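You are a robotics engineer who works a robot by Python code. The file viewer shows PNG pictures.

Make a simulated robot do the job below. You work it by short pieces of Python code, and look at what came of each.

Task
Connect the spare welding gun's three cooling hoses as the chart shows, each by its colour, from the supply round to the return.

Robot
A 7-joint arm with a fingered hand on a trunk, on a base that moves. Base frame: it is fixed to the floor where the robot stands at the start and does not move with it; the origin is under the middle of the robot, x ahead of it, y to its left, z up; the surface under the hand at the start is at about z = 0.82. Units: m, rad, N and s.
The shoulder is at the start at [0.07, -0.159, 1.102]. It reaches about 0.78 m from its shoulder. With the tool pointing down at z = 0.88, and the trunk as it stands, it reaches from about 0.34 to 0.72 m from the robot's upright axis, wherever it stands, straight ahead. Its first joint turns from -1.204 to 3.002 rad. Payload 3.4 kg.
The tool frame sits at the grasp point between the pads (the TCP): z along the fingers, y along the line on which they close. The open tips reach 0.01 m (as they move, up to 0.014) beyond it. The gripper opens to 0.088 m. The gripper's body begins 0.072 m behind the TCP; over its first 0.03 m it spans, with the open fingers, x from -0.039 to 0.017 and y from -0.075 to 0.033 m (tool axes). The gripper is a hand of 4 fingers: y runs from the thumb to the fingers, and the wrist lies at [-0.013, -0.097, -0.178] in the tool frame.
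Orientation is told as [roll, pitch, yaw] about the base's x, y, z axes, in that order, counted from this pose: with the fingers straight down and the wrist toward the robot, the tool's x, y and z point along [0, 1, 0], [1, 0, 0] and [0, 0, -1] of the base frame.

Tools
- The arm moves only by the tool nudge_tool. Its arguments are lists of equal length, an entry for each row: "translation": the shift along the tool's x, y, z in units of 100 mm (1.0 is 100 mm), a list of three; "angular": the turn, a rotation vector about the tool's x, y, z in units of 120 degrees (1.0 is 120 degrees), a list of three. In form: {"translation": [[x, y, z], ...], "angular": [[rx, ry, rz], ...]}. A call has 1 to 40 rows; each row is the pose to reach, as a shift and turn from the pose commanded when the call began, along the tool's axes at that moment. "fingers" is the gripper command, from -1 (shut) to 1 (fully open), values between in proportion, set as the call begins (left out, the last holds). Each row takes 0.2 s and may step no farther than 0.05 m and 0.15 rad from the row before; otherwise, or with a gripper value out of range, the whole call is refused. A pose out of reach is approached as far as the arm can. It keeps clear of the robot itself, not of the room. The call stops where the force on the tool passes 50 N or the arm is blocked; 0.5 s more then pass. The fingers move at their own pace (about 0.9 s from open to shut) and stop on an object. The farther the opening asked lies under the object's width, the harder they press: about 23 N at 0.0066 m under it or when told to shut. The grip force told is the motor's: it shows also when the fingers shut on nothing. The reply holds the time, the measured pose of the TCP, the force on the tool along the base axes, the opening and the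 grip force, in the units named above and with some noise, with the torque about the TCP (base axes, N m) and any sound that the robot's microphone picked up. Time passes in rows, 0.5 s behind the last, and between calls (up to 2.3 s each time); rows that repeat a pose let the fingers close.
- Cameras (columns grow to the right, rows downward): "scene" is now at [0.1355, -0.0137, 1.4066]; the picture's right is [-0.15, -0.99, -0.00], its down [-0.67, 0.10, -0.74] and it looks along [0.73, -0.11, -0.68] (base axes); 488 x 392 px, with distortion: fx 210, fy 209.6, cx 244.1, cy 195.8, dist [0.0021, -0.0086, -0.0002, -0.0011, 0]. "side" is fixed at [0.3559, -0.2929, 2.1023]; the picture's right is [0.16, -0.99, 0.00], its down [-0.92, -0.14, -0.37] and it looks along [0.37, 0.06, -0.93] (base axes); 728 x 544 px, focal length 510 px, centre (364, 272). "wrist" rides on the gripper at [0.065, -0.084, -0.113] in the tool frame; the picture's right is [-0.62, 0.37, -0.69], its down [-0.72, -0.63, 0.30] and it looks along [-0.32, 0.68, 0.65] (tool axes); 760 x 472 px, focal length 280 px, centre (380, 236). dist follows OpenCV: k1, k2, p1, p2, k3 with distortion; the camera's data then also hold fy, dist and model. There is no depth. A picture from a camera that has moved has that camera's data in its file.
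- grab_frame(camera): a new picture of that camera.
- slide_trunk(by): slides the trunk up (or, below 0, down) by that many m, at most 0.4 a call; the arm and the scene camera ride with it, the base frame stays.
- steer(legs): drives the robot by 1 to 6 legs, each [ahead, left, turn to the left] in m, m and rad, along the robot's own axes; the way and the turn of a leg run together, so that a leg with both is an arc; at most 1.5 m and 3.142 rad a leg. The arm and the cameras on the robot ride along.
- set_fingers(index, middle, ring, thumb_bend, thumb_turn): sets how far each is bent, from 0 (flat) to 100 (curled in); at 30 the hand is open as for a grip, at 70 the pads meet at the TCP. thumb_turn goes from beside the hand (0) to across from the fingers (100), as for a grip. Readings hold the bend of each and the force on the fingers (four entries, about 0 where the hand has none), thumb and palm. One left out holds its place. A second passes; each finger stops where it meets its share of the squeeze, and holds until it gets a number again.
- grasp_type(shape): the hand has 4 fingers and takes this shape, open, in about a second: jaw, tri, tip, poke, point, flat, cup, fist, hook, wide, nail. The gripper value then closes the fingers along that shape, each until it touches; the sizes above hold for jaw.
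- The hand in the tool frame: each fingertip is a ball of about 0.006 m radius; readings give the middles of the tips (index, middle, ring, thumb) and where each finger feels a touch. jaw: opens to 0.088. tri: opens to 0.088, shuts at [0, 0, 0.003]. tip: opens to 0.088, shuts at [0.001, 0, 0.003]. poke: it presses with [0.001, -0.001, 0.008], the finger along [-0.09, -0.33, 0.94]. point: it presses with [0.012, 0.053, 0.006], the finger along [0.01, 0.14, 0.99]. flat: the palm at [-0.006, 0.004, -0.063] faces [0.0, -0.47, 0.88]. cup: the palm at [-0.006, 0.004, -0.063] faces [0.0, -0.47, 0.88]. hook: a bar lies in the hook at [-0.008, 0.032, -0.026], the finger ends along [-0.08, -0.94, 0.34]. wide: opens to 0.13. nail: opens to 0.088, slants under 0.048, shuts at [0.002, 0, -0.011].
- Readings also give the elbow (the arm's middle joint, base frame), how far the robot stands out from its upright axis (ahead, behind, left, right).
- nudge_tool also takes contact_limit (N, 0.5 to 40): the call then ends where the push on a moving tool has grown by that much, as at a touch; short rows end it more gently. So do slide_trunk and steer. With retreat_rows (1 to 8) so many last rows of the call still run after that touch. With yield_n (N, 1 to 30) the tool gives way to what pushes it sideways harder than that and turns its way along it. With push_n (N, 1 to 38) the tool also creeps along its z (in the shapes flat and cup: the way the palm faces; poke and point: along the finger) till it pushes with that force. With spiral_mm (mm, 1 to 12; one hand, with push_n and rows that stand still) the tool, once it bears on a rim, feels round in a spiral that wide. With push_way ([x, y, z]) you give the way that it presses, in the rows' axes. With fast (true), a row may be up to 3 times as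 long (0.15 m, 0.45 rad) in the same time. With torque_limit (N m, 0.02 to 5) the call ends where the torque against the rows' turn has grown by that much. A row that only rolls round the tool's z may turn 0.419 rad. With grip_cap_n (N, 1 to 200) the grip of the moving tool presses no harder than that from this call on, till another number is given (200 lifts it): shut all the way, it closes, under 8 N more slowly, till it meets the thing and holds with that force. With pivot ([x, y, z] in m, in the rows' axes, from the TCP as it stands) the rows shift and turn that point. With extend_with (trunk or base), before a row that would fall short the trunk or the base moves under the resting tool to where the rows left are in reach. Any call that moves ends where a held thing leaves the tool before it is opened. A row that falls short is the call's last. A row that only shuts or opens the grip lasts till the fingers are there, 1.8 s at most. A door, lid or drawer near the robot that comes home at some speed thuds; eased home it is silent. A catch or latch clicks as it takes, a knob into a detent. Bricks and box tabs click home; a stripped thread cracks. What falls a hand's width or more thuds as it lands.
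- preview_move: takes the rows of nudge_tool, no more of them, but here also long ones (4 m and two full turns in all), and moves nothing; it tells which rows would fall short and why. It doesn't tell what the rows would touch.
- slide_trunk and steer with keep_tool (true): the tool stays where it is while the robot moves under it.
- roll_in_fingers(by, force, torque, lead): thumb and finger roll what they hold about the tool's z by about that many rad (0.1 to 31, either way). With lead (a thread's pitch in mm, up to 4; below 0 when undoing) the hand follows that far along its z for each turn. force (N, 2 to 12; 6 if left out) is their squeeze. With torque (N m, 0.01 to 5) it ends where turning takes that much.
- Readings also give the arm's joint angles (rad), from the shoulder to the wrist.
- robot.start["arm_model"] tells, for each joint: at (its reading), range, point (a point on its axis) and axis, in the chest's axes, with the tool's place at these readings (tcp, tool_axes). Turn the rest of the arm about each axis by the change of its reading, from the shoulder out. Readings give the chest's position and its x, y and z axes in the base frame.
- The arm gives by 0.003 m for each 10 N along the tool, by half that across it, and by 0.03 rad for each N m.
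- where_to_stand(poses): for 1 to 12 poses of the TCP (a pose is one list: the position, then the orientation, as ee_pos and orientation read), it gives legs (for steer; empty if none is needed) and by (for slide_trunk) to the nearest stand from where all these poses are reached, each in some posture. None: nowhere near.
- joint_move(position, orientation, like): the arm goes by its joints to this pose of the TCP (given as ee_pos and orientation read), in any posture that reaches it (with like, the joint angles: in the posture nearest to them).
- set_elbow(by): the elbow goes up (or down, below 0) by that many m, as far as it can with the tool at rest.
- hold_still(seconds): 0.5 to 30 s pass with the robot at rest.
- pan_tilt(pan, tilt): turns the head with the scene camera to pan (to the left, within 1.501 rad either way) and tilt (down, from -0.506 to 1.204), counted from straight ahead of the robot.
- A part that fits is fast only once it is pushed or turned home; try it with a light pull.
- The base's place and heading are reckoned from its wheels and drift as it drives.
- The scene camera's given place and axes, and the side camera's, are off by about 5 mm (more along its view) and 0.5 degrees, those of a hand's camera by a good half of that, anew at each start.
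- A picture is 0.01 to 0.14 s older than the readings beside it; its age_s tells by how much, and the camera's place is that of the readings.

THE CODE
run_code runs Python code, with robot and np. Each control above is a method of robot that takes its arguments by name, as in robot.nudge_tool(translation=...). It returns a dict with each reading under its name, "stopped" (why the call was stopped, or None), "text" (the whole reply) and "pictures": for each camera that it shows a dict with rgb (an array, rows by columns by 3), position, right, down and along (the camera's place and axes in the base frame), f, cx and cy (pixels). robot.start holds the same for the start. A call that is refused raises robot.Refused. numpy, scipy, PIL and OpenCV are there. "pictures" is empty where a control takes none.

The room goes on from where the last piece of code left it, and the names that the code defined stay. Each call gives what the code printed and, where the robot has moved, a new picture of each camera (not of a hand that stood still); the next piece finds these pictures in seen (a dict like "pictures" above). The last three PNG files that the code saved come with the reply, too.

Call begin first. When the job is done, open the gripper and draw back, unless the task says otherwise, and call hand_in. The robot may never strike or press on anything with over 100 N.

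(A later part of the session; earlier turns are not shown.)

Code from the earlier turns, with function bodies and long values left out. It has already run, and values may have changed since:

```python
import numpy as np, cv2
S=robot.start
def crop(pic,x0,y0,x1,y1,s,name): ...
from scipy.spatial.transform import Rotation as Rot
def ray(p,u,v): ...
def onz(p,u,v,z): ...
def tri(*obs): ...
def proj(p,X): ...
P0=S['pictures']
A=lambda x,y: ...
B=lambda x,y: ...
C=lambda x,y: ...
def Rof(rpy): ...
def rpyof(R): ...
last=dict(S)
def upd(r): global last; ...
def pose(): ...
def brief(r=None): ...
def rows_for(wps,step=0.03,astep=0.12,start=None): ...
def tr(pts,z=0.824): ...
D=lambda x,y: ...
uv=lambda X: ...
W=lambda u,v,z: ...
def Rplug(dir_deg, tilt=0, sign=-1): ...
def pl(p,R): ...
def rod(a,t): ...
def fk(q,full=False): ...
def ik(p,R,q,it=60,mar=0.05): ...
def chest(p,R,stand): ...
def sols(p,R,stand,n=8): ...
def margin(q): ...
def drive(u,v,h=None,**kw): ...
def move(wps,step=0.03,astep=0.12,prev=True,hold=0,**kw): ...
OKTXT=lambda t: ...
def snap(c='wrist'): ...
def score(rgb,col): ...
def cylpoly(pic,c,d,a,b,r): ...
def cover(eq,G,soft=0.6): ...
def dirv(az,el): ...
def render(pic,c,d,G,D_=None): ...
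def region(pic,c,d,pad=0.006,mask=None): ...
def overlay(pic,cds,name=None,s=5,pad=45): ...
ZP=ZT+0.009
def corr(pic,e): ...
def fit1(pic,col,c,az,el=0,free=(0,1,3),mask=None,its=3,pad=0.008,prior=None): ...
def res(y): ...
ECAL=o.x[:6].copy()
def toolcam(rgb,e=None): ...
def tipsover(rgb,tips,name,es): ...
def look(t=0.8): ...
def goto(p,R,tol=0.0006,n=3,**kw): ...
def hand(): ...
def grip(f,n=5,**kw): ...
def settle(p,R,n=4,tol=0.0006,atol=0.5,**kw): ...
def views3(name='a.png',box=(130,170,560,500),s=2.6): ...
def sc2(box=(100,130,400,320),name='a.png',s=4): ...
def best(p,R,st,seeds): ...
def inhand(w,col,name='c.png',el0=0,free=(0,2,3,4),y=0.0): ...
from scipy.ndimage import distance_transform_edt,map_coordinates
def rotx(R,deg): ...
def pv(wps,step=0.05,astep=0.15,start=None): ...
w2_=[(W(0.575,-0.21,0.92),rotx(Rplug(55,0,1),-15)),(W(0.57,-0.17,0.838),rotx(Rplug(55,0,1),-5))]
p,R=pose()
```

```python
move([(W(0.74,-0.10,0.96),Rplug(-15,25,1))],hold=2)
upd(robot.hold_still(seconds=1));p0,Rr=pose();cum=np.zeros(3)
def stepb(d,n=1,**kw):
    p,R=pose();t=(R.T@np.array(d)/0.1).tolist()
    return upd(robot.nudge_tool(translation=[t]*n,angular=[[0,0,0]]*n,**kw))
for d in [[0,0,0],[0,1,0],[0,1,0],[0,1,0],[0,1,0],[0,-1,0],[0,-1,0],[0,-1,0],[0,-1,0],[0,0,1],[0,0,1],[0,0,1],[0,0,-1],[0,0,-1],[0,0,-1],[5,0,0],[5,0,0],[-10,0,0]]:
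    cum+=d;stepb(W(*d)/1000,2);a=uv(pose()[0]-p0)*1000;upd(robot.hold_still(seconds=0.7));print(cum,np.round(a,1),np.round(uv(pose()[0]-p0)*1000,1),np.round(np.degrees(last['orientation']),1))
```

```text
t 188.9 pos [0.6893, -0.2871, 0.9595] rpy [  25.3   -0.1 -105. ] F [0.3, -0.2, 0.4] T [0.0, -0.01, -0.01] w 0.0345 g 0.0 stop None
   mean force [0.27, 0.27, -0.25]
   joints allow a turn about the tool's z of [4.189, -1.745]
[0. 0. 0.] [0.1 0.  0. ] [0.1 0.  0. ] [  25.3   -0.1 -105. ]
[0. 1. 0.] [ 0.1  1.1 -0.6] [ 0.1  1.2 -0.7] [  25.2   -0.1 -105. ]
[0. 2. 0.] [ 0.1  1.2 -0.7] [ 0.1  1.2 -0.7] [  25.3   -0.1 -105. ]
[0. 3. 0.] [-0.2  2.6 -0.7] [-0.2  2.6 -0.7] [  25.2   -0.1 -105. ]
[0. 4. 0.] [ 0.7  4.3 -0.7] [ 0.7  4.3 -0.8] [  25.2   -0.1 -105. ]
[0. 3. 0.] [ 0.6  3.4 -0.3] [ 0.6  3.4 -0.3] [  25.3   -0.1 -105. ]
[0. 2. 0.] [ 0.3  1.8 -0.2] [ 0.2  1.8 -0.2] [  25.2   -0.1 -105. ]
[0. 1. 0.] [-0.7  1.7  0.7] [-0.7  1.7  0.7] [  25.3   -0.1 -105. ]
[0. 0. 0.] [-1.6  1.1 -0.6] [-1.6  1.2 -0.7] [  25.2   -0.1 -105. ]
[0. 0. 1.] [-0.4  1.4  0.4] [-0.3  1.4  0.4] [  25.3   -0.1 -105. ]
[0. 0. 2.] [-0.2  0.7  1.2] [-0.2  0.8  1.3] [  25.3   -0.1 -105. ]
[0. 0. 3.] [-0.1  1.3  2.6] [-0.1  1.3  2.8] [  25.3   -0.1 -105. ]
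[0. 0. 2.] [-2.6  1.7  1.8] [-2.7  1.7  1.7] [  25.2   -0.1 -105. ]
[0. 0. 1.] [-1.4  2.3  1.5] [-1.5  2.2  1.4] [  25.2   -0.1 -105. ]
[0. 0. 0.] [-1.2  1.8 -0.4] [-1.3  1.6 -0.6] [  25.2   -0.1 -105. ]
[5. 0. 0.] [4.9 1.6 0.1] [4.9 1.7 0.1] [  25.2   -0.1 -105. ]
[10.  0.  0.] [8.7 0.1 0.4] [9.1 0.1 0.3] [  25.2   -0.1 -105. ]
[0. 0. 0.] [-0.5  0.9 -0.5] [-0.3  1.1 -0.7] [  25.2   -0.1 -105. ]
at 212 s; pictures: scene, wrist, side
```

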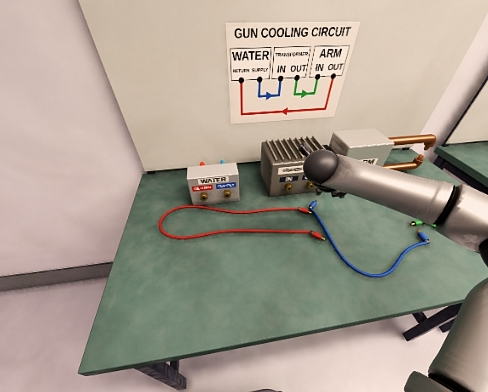

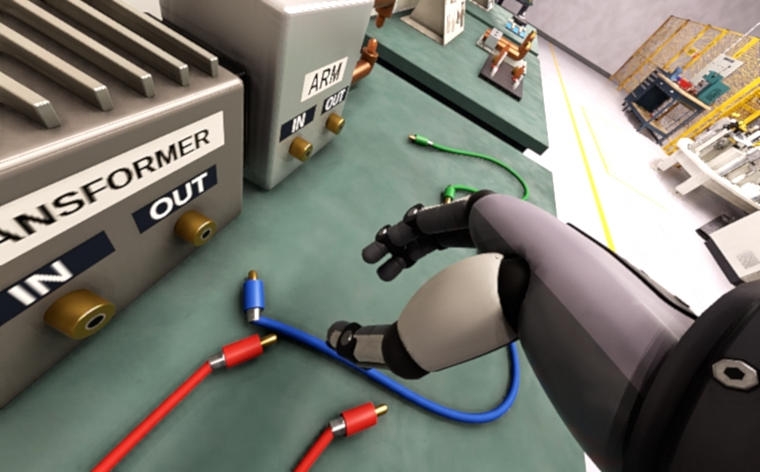

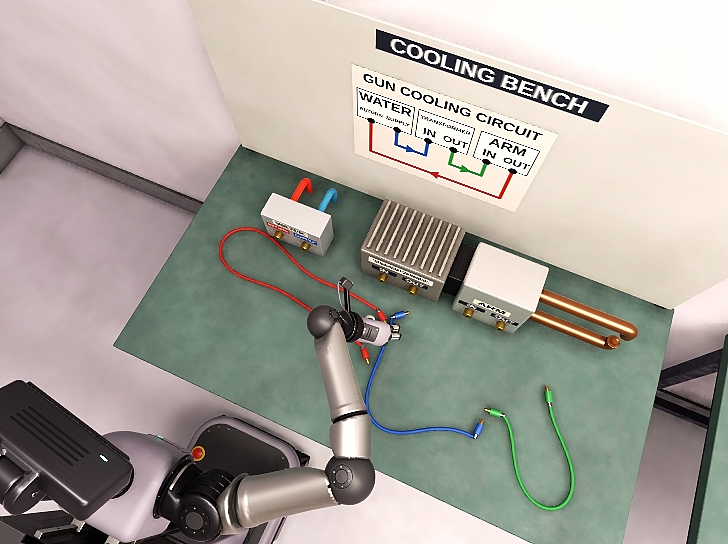

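```python
from scipy.ndimage import gaussian_filter
def findplug(w,col,c,az,rng_=0.018,daz=40,z=None,mask=None):
    z=ZP if z is None else z
    sg=gaussian_filter(score(w['rgb'],col),1.0);sy=gaussian_filter(score(w['rgb'],'y'),1.0)
    body=np.array([(a,b) for a in (-0.010,-0.005,0,0.005,0.010) for b in (-0.005,0,0.005)]);tip=np.array([(0.019,0),(0.022,0),(0.025,0)])
    out=np.array([(a,b) for a in (-0.01,0,0.01) for b in (-0.015,0.015)]+[(-0.018,0),(0.022,0.009),(0.022,-0.009)])
    g=np.arange(-rng_,rng_+1e-6,0.002);XY=np.array([(a,b) for a in g for b in g])+np.array(c[:2]);bst=(-9,)
    for a in np.arange(az-daz,az+daz+1,8):
        d=dirv(np.radians(a),0)[:2];n=np.array([-d[1],d[0]])
        def s(P,im):
            X=XY[:,None,:]+P[None,:,0:1]*d+P[None,:,1:2]*n;X=np.concatenate([X,np.full(X.shape[:2]+(1,),z)],-1)
            q=proj(w,X.reshape(-1,3))-0.5;return map_coordinates(im,[q[:,1],q[:,0]],order=1).reshape(X.shape[:2]).mean(1)
        v=s(body,sg)+0.6*s(tip,sy)-0.8*s(out,sg);k=v.argmax()
        if v[k]>bst[0]: bst=(v[k],XY[k],a)
    xx,e=fit1(w,col,np.r_[bst[1],z],bst[2],mask=mask,its=2,pad=0.005)
    print('plug',col,'uv',np.round(uv(xx[:3]/1000),4),'az',round(xx[3],1),'score',round(bst[0],2),'rms',round(e,3))
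    return xx[:3]/1000,xx[3]
def sideplug(p_rear,p_tip):
    sd=snap('side');a=onz(sd,*p_rear,ZP);b=onz(sd,*p_tip,ZP);d=b-a;d/=np.linalg.norm(d)
    return b-0.027*d,np.degrees(np.arctan2(d[1],d[0]))
w=look();F={}
def az2(w,a,b):
    a=onz(w,*a,ZP);b=onz(w,*b,ZP);d=b-a;d/=np.linalg.norm(d);return b-0.027*d,np.degrees(np.arctan2(d[1],d[0]))
F['r1']=findplug(w,'r',*az2(w,(335,428),(386,408)))
F['r2']=findplug(w,'r',*az2(w,(215,362),(275,338)))
F['bA']=findplug(w,'b',*az2(w,(253,318),(253,271)))
overlay(w,[(c,dirv(np.radians(a),0)) for c,a in F.values()],'a.png',s=4)
```

```text
plug r uv [ 0.6844 -0.0764  0.8297] az -151.1 score 1.43 rms 0.102
plug r uv [ 0.7937 -0.0764  0.8297] az -140.6 score 1.55 rms 0.119
plug b uv [ 0.8159 -0.1181  0.8297] az -63.2 score 1.46 rms 0.146
at 213 s; pictures: scene, wrist, side, a.png
```

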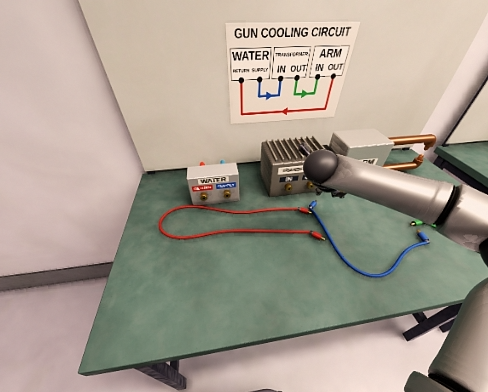

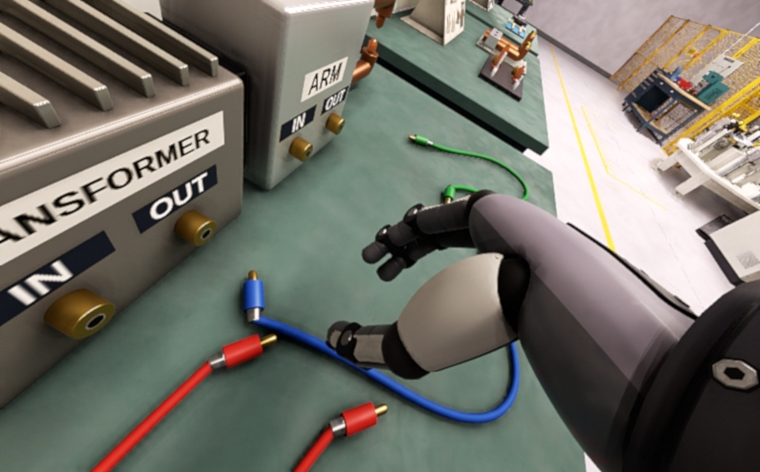

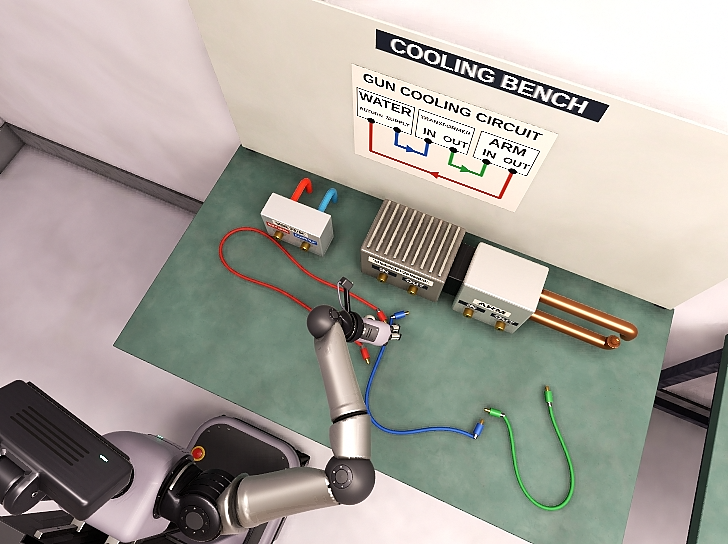

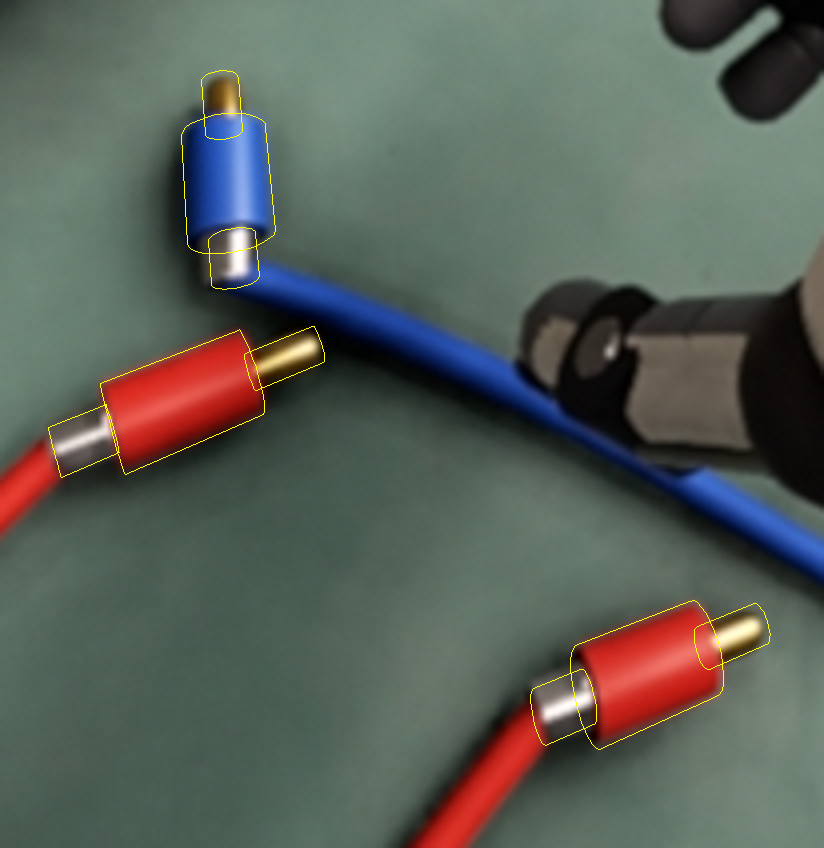

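```python
CMD=None
def cur(): return CMD if CMD is not None else pose()
def move(wps,step=0.03,astep=0.12,prev=True,hold=0,quiet=False,**kw):
    global CMD
    T,Aa=rows_for(wps,step,astep,start=cur())
    T+= [T[-1]]*hold;Aa+=[Aa[-1]]*hold
    assert len(T)<=40,len(T)
    if prev:
        t=robot.preview_move(translation=T,angular=Aa)['text']
        if not OKTXT(t): print('PREVIEW:',t);raise RuntimeError('falls short')
    Rl=cur()[1]
    for p,R in wps: Rl=Rl if R is None else R
    r=upd(robot.nudge_tool(translation=T,angular=Aa,**kw))
    CMD=(np.array(wps[-1][0],float),Rl)
    if r['stopped'] or 'push_n' in kw or 'yield_n' in kw or 'extend_with' in kw or np.linalg.norm(CMD[0]-pose()[0])>0.008: CMD=None
    if not quiet or r['stopped']: brief(r)
    return r
def look(t=0.8,blend=0.4):
    global CMD
    upd(robot.hold_still(seconds=t));w=corr(snap(),ECAL);w['tool']=pose()
    if CMD is not None and blend:
        p,R=pose();CMD=(CMD[0]+blend*(p-CMD[0]),CMD[1]@Rot.from_rotvec(blend*Rot.from_matrix(CMD[1].T@R).as_rotvec()).as_matrix())
    return w
_drive=drive
def drive(*a,**k):
    global CMD
    CMD=None;r=_drive(*a,**k);upd(robot.hold_still(seconds=0.5));return r
def trunk(by,**k):
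    global CMD
    CMD=None;r=upd(robot.slide_trunk(by=by,**k));upd(robot.hold_still(seconds=0.5));print('trunk',r['chest position'],r['stopped'])
def brief(r=None):
    r=r or last
    print('t',r['clock'],'uvz',np.round(uv(np.array(r['ee_pos'])),4),'rpy',np.round(np.degrees(r['orientation']),1),'F',np.round(uv(np.array(r.get('mean force',r['force']))),1),'T',r['ft_torque'],'w',r['gripper_width'],'g',r['grip_force'],'stop',r['stopped'])
    for k in r:
        if k not in S and k not in('mean force','touch') and not k.startswith(('joints allow','stopped in')): print('  ',k,r[k])
def hover(col,c,az,sign,tilt=0,h=0.06,**kw):
    R=Rplug(az,tilt,sign);off=-0.018*Rplug(az,0,sign)[:,0]+0.008*R[:,1]
    move([(np.array(c)+off+[0,0,h],R)],hold=1,fingers=-0.25,quiet=True,**kw)
    w=look();c,az=findplug(w,col,c,az);overlay(w,[(c,dirv(np.radians(az),0))],'b.png',s=5,pad=60);return c,az
def pick(c,az,sign,tilt=0,cap=15,dz=0.0022,back=0.0,lift=0.03):
    R=Rplug(az,tilt,sign);d=dirv(np.radians(az),0)
    p=np.array(c)-back*d-0.0033*R[:,2]*np.array([1,1,0])+[0,0,dz]
    move([(p+[0,0,0.025],R)],step=0.015,hold=1,quiet=True);look(0.5)
    move([(p,R)],step=0.006,hold=1,contact_limit=4)
    grip(-1,6,grip_cap_n=cap);hand()
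    p,R=cur();move([(p+[0,0,lift],R)],step=0.008,hold=1)
c,az=hover('r',*F['r1'],-1)
pick(c,az,-1)
```

```text
plug r uv [ 0.6879 -0.0781  0.8297] az -151.7 score 1.57 rms 0.096
t 218.9 uvz [ 0.6863 -0.0783  0.8332] rpy [  0.1   0.1 -61.5] F [-0.2  0.7 -0.1] T [0.0, 0.0, 0.02] w 0.0335 g 0.0 stop None
t 221.0 uvz [ 0.6862 -0.0783  0.8333] rpy [  0.1   0.1 -61.5] F [ 0.2 -0.2 -0.1] T [-0.02, 0.0, 0.03] w 0.0111 g 14.8 stop None
tips [[0.0075, 0.0123, 0.0033], [-0.0081, 0.012, 0.0032], [-0.0201, -0.0055, -0.0526], [0.0008, -0.0118, 0.0035]] ff [6.8, 7.7, 0.0, 0.0, 14.5, 0.0] touch [[0.0078, 0.0087, 0.0039], [-0.0072, 0.0078, 0.0024], None, [-0.0003, -0.0078, 0.0034]] q [2.066, 1.129, 0.841, 1.988, 0.984, 1.312, -1.36]
t 222.4 uvz [ 0.6866 -0.0772  0.863 ] rpy [  0.1   0.2 -61.2] F [0.8 0.1 0.2] T [0.04, -0.01, 0.04] w 0.0116 g 14.6 stop None
at 222 s; pictures: scene, wrist, side, b.png
```

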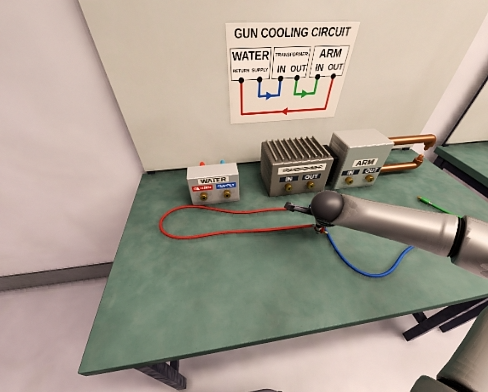

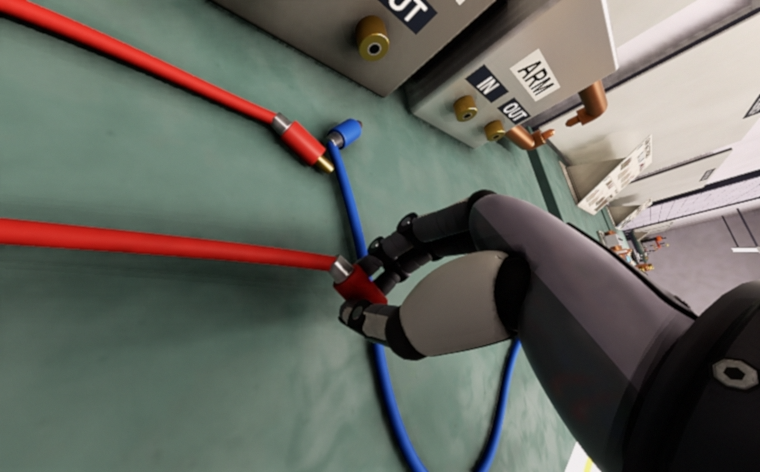

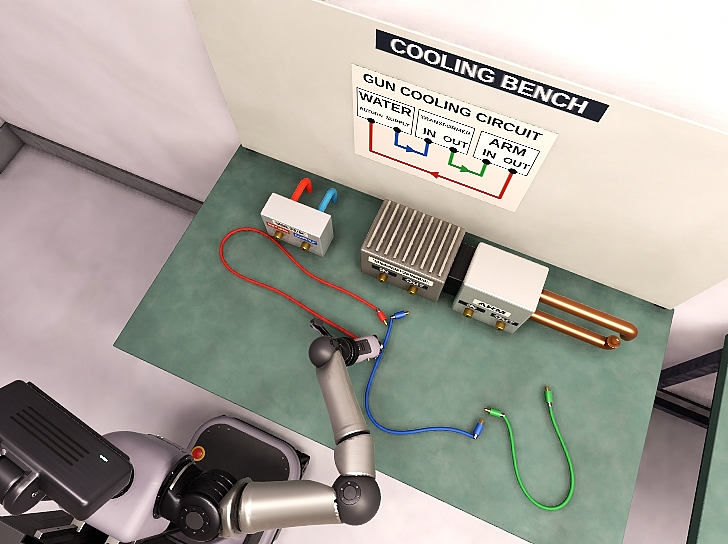

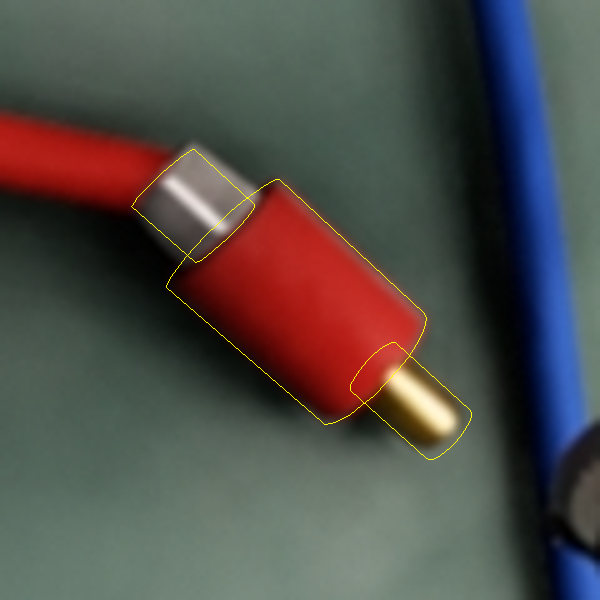

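```python
wp=[(W(0.58,-0.07,0.88),Rplug(-135,0,-1)),(W(0.475,-0.08,0.875),Rplug(-120,0,-1)),(W(0.475,-0.2,0.87),Rplug(-100,0,-1))]
wq=[(W(0.49,-0.30,0.86),Rplug(-50,0,-1)),(W(0.50,-0.31,0.835),Rplug(-30,0,-1))]
if pv(wp+wq,start=cur()):
    move(wp,step=0.012,hold=1)
views3(box=(150,190,600,544),s=2.4)
```

```text
18 would fall short: row 4, 5, 6, 7, 8, 9, 10, 11, 12, 13, 14, 15, 16, 17, 18 (row 4: joint 4 at its end (1 is at the shoulder); short by 0.021 m and 0.052 rad; another posture of the arm reaches the last pose; with extend_with the robot looks for a place from which the rows are in reach)
at 222 s; pictures: scene, wrist, side, a.png
```

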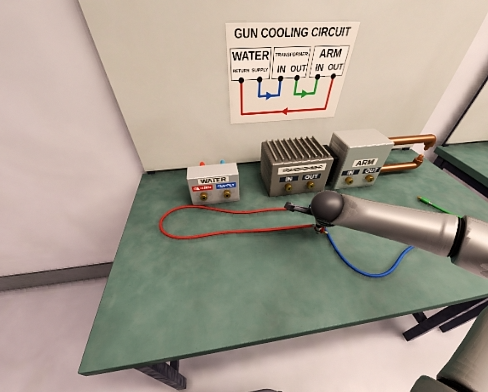

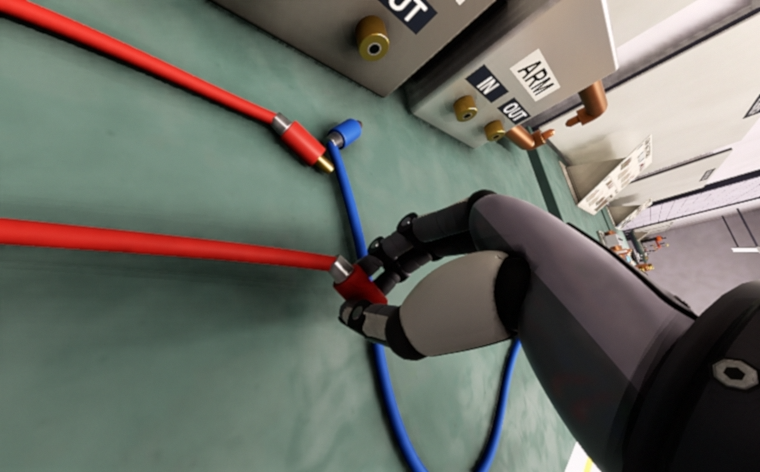

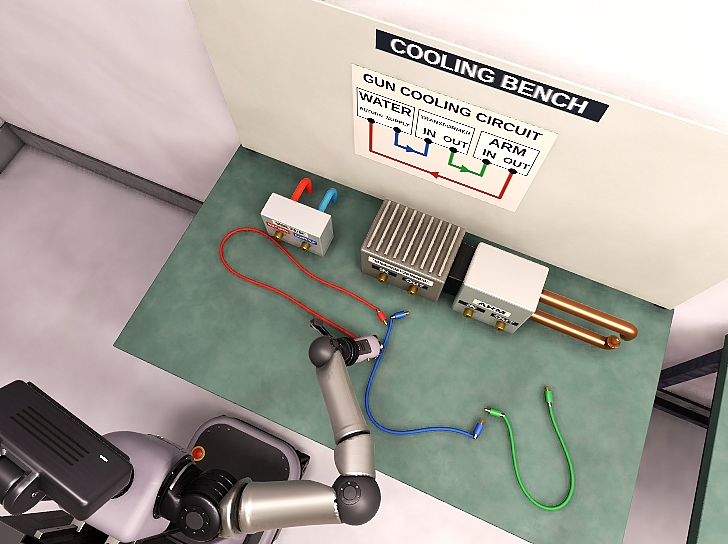

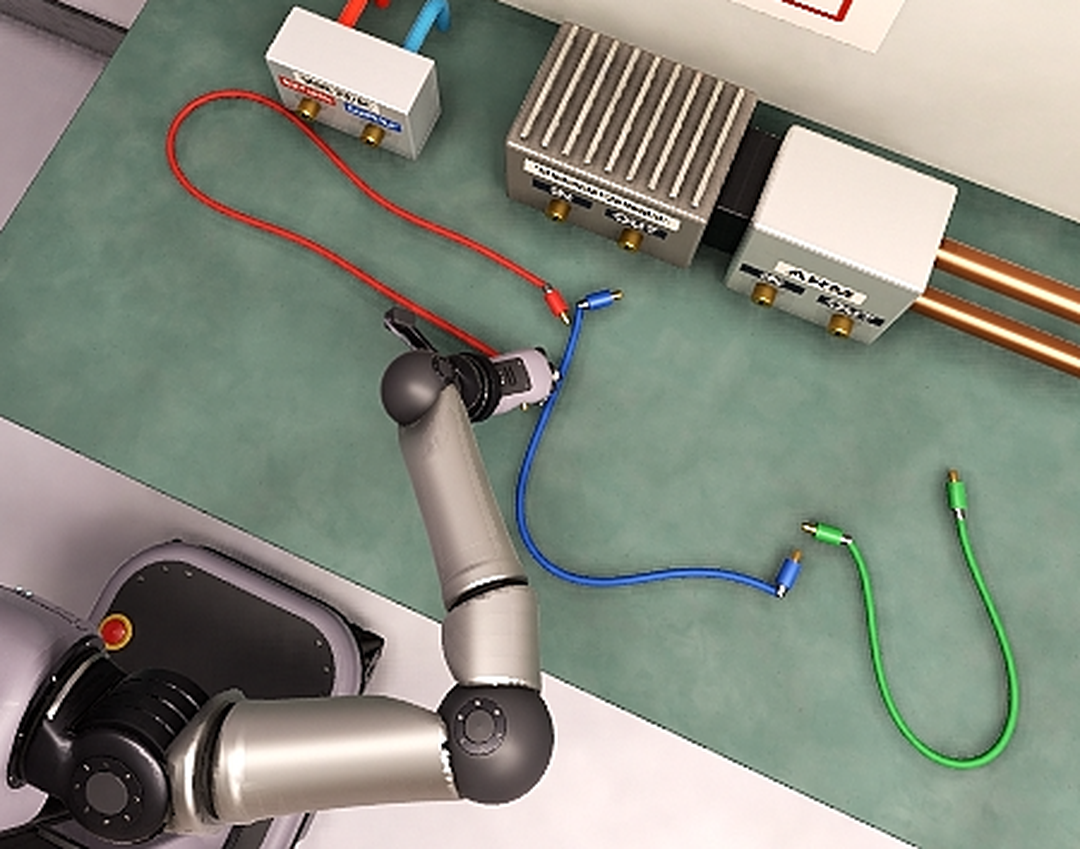

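```python
p,R=cur();move([(p+[0,0,0.015],Rplug(-125,0,-1))],hold=1)
drive(-0.015,0.21);brief()
drive(-0.015,0.03);brief()
views3(box=(150,190,600,544),s=2.4)
```

```text
t 223.8 uvz [ 0.6869 -0.0776  0.8771] rpy [  0.2   0.1 -35.1] F [ 0.3 -0.1  0.4] T [-0.01, -0.02, -0.01] w 0.0116 g 15.2 stop None
robot [-0.0179  0.2135] -14.725015334862157 None
t 226.3 uvz [ 0.4819 -0.0792  0.8767] rpy [  0.2   0.2 -35.3] F [ 0.2  0.5 -0.5] T [0.02, -0.01, 0.0] w 0.0116 g 14.6 stop None
robot [-0.0099  0.0315] -14.78231111437524 None
t 228.7 uvz [ 0.485  -0.2612  0.8787] rpy [  0.2   0.1 -35. ] F [-0.3 -0.1 -0.4] T [0.0, 0.0, 0.03] w 0.0116 g 15.4 stop None
at 229 s; pictures: scene, wrist, side, a.png
```

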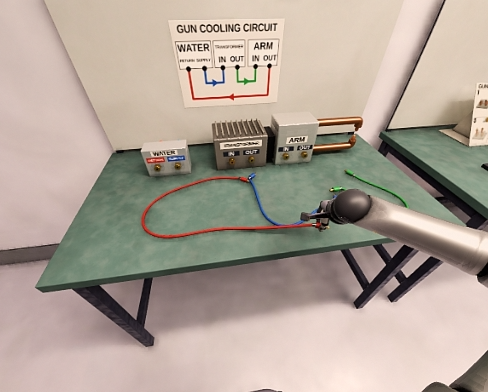

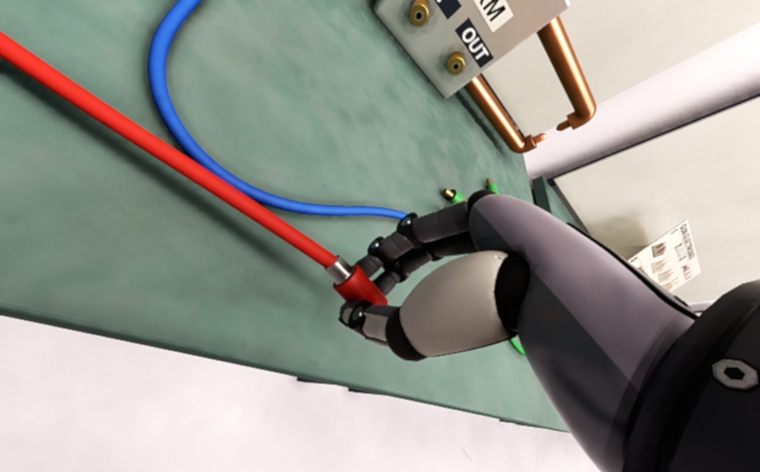

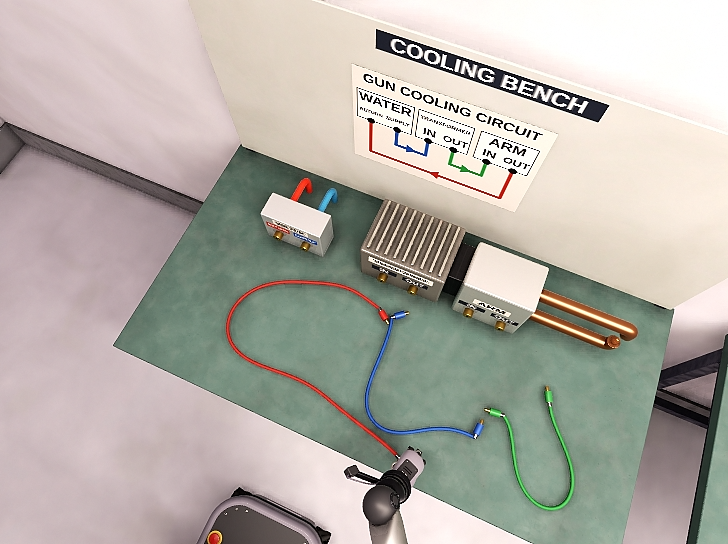

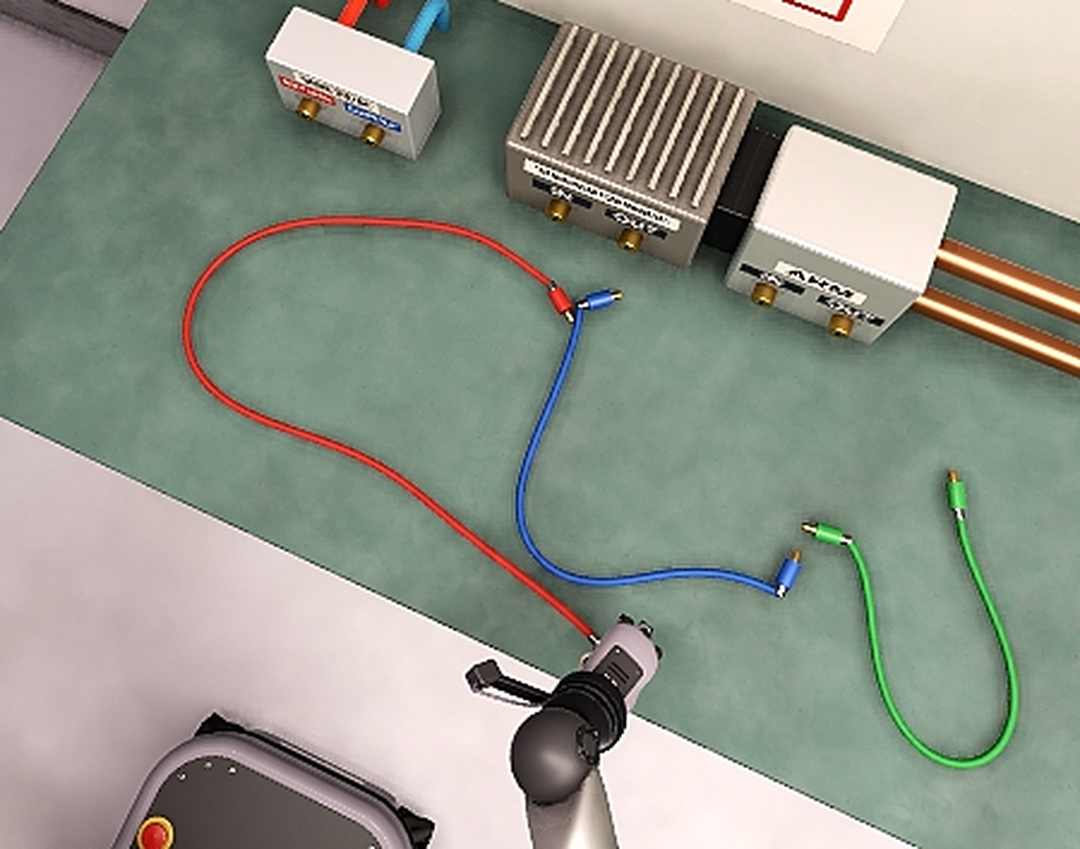

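```python
def place(p,R,up=0.07,open_=-0.2):
    p=np.array(p,float)
    move([(p+[0,0,0.015],R)],step=0.012,astep=0.1,hold=1,quiet=True)
    move([(p,R)],step=0.004,hold=1,contact_limit=3)
    grip(open_,4)
    q,R=cur();move([(q+[0,0,up],R)],step=0.012)
wq=[(W(0.48,-0.33,0.87),Rplug(-90,0,-1)),(W(0.505,-0.36,0.86),Rplug(-30,0,-1))]
move(wq,step=0.012,astep=0.1)
place(W(0.505,-0.36,0.833),Rplug(-30,0,-1),up=0.1)
views3(box=(150,190,600,544),s=2.4)
```

```text
t 234.3 uvz [ 0.5059 -0.3617  0.8588] rpy [ 0.2 -0.2 60.2] F [-0.2  0.1 -0.4] T [-0.01, -0.02, 0.02] w 0.0117 g 15.4 stop None
t 236.5 uvz [ 0.5057 -0.3611  0.8321] rpy [ 0.1 -0.2 60.2] F [ 0.7 -0.3  1.7] T [-0.01, 0.02, 0.03] w 0.0113 g 15.2 stop None
t 238.5 uvz [ 0.5059 -0.3602  0.8318] rpy [ 0.1 -0.2 60.2] F [0.  0.1 0.9] T [0.03, 0.01, -0.01] w 0.0352 g 0.1 stop None
t 240.8 uvz [ 0.5062 -0.3599  0.9316] rpy [ 0.1 -0.2 60. ] F [-1.   0.6 -0.5] T [-0.02, -0.01, -0.02] w 0.0352 g 0.0 stop None
at 241 s; pictures: scene, wrist, side, a.png
```

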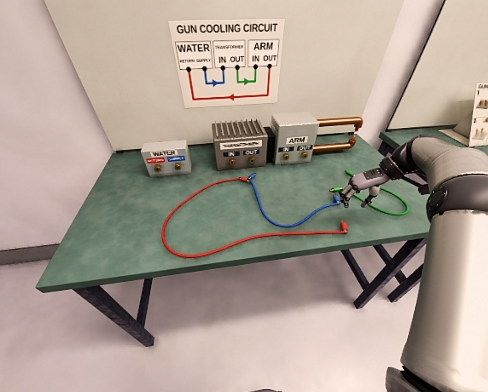

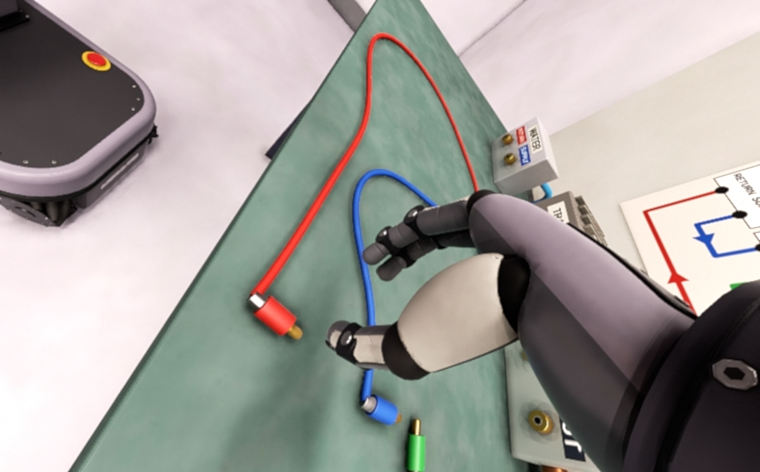

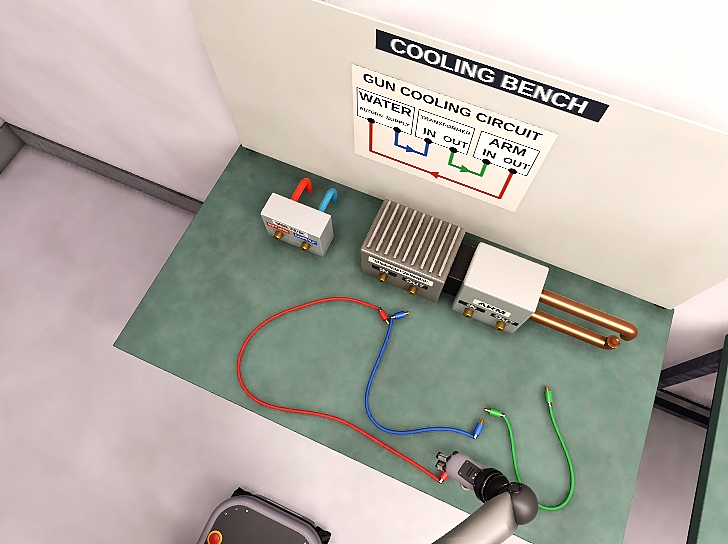

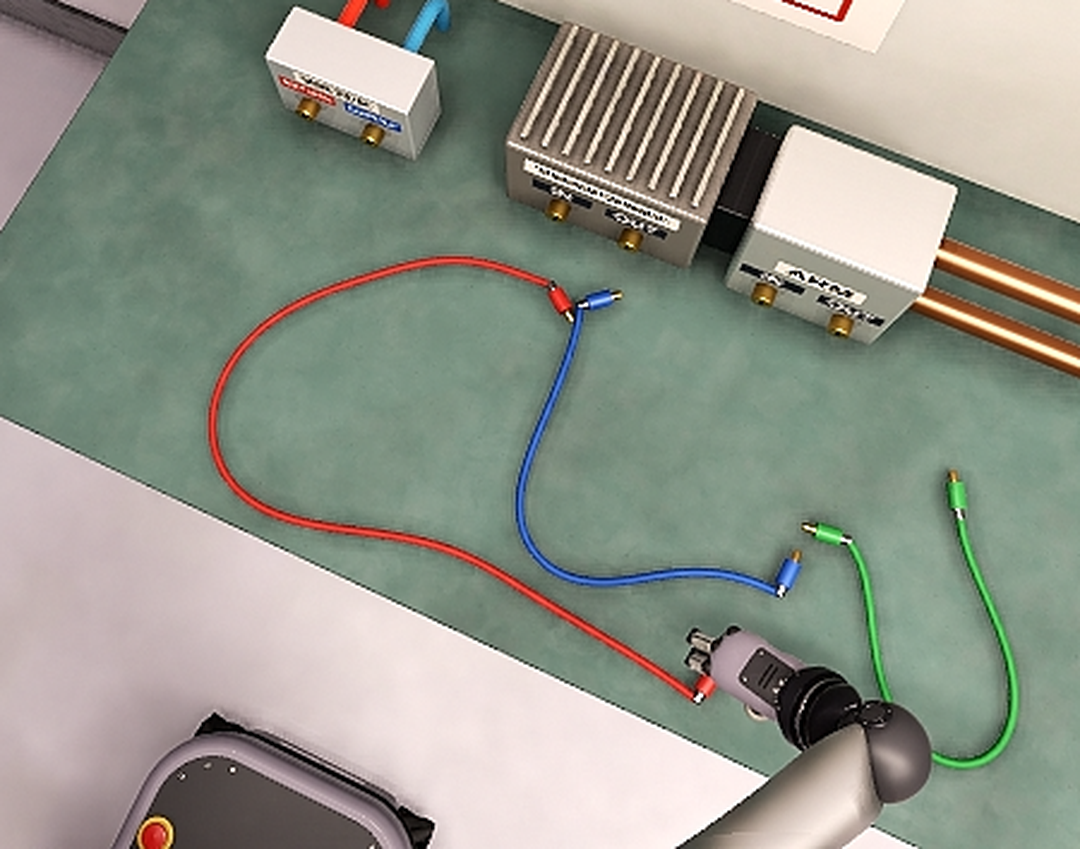

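```python
move([(W(0.53,-0.27,1.0),Rplug(-140,0,-1))],step=0.02)
drive(0.22,0.22)
c,az=hover('r',*F['r2'],-1)
grip(-0.38,3)
pick(c,az,-1,back=0.002)
```

```text
t 245.3 uvz [ 0.5302 -0.2701  0.9985] rpy [  0.2   0.2 -50.2] F [-0.7 -0.3 -0.3] T [-0.02, 0.0, -0.04] w 0.0352 g 0.0 stop None
robot [0.2256 0.2162] -14.667719555349075 None
plug r uv [ 0.7984 -0.0824  0.8297] az -140.9 score 1.56 rms 0.132
t 251.4 uvz [ 0.7903 -0.0957  0.8905] rpy [  0.2  -0.1 -50.6] F [-0.2  0.2 -0. ] T [-0.02, -0.01, 0.02] w 0.0284 g 0.1 stop None
t 254.6 uvz [ 0.8001 -0.0805  0.8317] rpy [  0.2   0.1 -51.2] F [0.5 0.7 0. ] T [-0.03, 0.02, -0.01] w 0.0284 g 0.1 stop None
t 257.0 uvz [ 0.7999 -0.0805  0.8317] rpy [  0.2   0.1 -51.2] F [0.  0.2 0.4] T [0.0, -0.01, -0.03] w 0.0118 g 15.1 stop None
tips [[0.0069, 0.0098, 0.0041], [-0.0084, 0.01, 0.002], [-0.0204, -0.0052, -0.0538], [0.0003, -0.0132, 0.0023]] ff [8.0, 5.9, 0.1, 0.1, 13.7, 0.0] touch [[0.007, 0.0074, 0.0039], [-0.0075, 0.0074, 0.002], None, [-0.0001, -0.0091, 0.0022]] q [2.239, -0.108, -0.393, 1.632, 0.419, -0.099, 0.168]
t 258.5 uvz [ 0.7996 -0.0809  0.8626] rpy [  0.2   0.1 -51.2] F [-0.1 -0.4  0.3] T [0.02, -0.04, 0.02] w 0.0118 g 14.8 stop None
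at 258 s; pictures: scene, wrist, side, b.png
```

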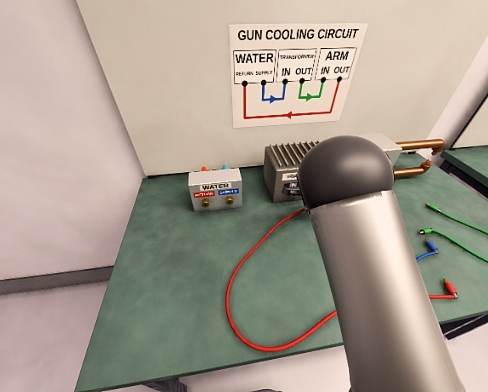

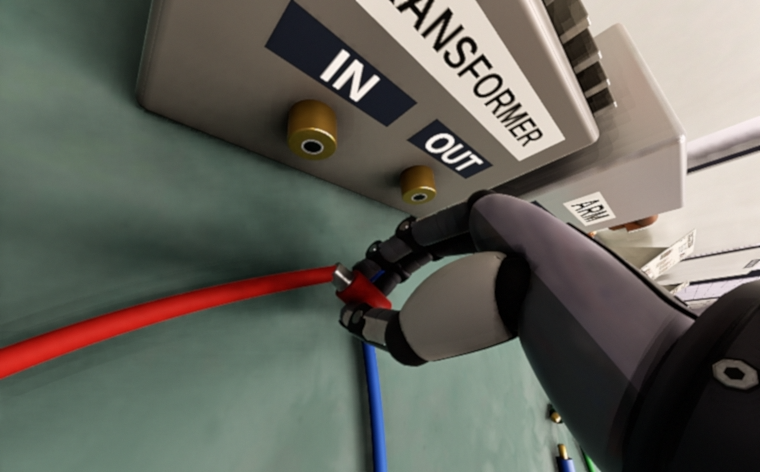

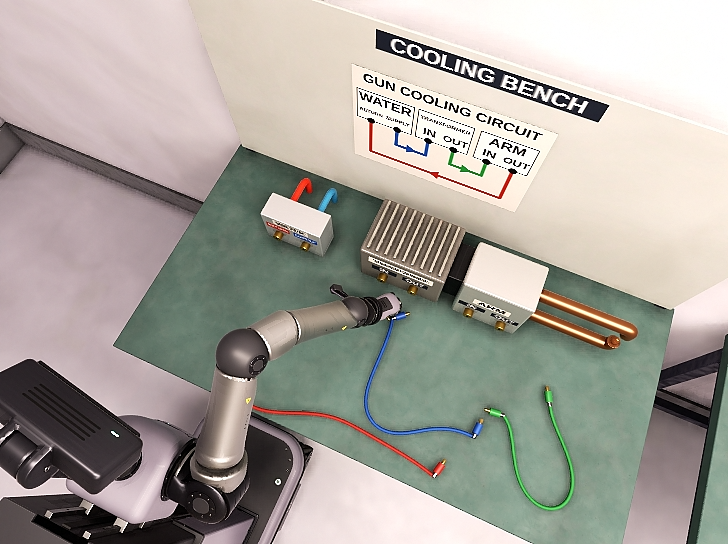

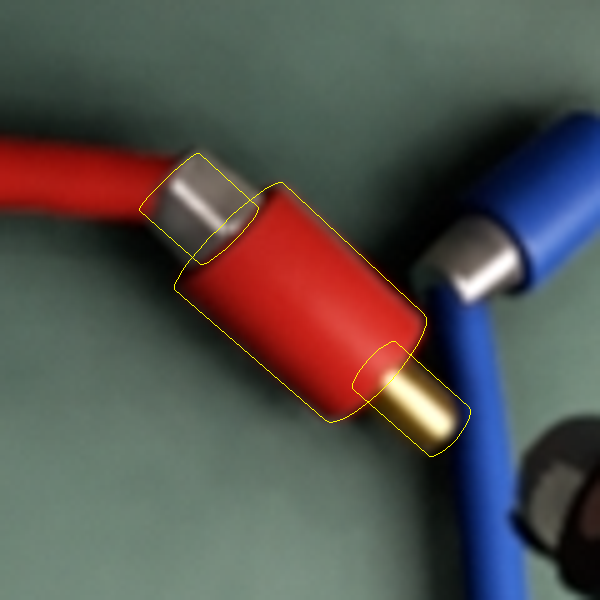

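```python
wp=[(W(0.79,-0.04,0.93),Rplug(-110,0,-1)),(W(0.80,0.10,0.99),Rplug(-50,15,-1))]
move(wp,step=0.012,astep=0.1)
drive(0.22,0.50);brief()
views3(box=(100,150,550,500),s=2.4)
```

```text
t 262.9 uvz [0.8008 0.0993 0.9887] rpy [-15.    0.2  39.9] F [ 0.1 -0.6 -0.8] T [0.01, 0.01, 0.01] w 0.011 g 14.9 stop None
robot [0.2123 0.4922] -14.152057539731334 None
t 265.8 uvz [0.793  0.3788 0.9896] rpy [-14.9   0.1  40. ] F [ 0.1 -0.5 -0.9] T [0.01, 0.01, -0.01] w 0.0109 g 15.0 stop None
at 266 s; pictures: scene, wrist, side, a.png
```

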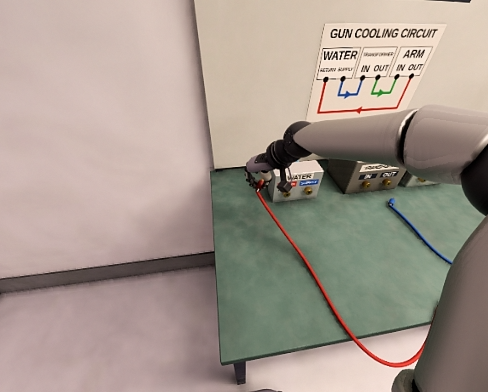

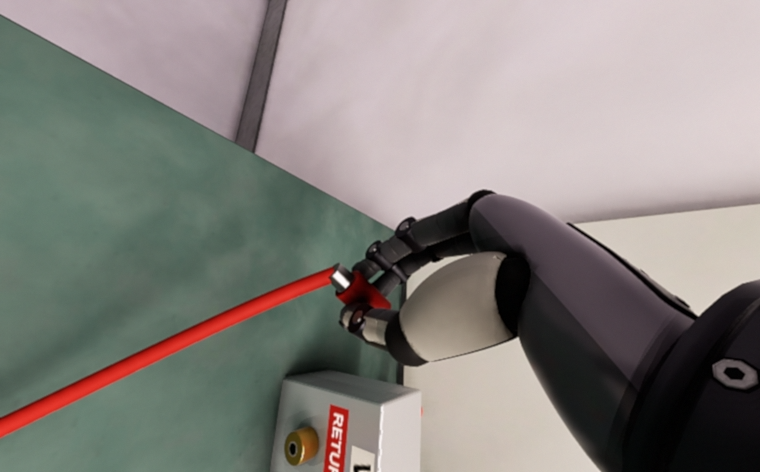

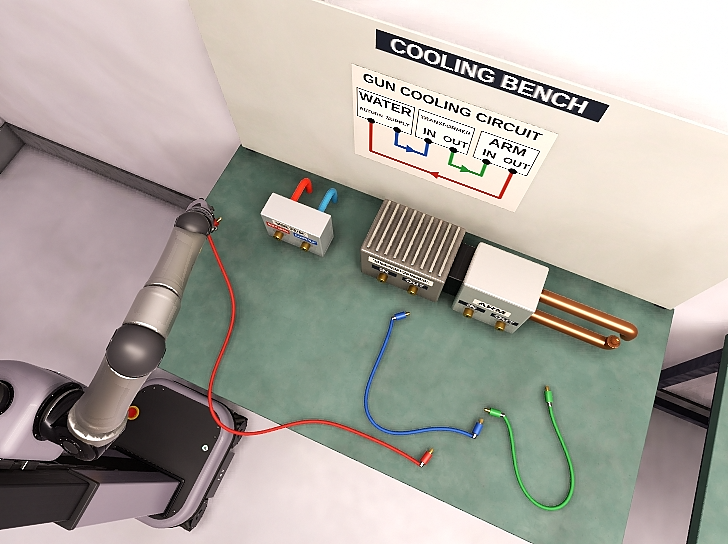

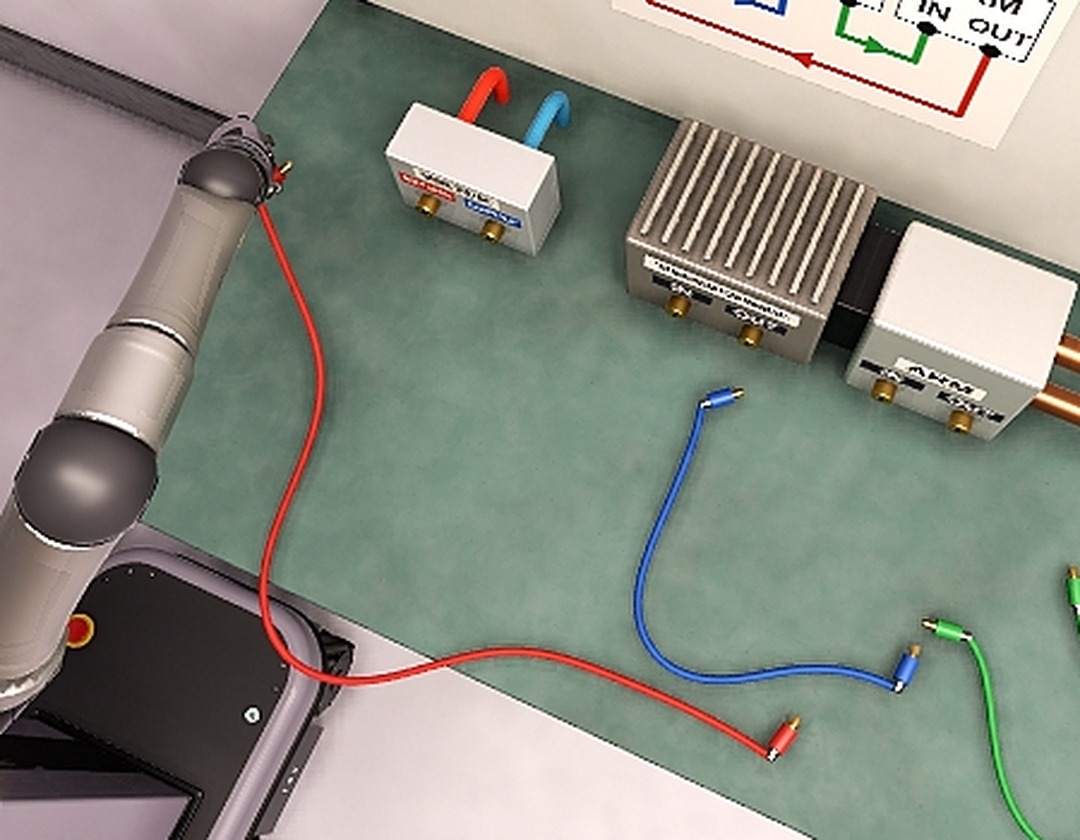

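```python
s=snap('scene');print([uv(onz(s,*q,0.0)) for q in [(236,385),(246,385)]], uv(onz(s,221,362,0.82)),uv(onz(s,211,170,0.82)))
print([uv(onz(P0['scene'],*q,0.0)) for q in [(170,326),(180,325),(385,348),(395,350)]])
print(last['stands out'])
wp=[(W(0.88,0.46,1.0),Rplug(-25,20,-1))]
move(wp,step=0.01,astep=0.1,hold=2)
views3(box=(100,150,550,500),s=2.4)
```

```text
[array([0.477 , 0.5022, 0.    ]), array([0.4701, 0.4543, 0.    ])] [0.4396 0.5156 0.82  ] [1.1183 0.5187 0.82  ]
[array([0.4752, 0.5001, 0.    ]), array([0.4869, 0.4431, 0.    ]), array([ 0.4979, -0.7258,  0.    ]), array([ 0.4935, -0.778 ,  0.    ])]
[0.612, 0.243, 0.249, 0.332]
t 268.7 uvz [0.8794 0.462  0.999 ] rpy [-19.8   0.1  65.1] F [ 0.2  0.1 -0.2] T [0.04, 0.0, 0.04] w 0.0111 g 14.6 stop None
at 269 s; pictures: scene, wrist, side, a.png
```

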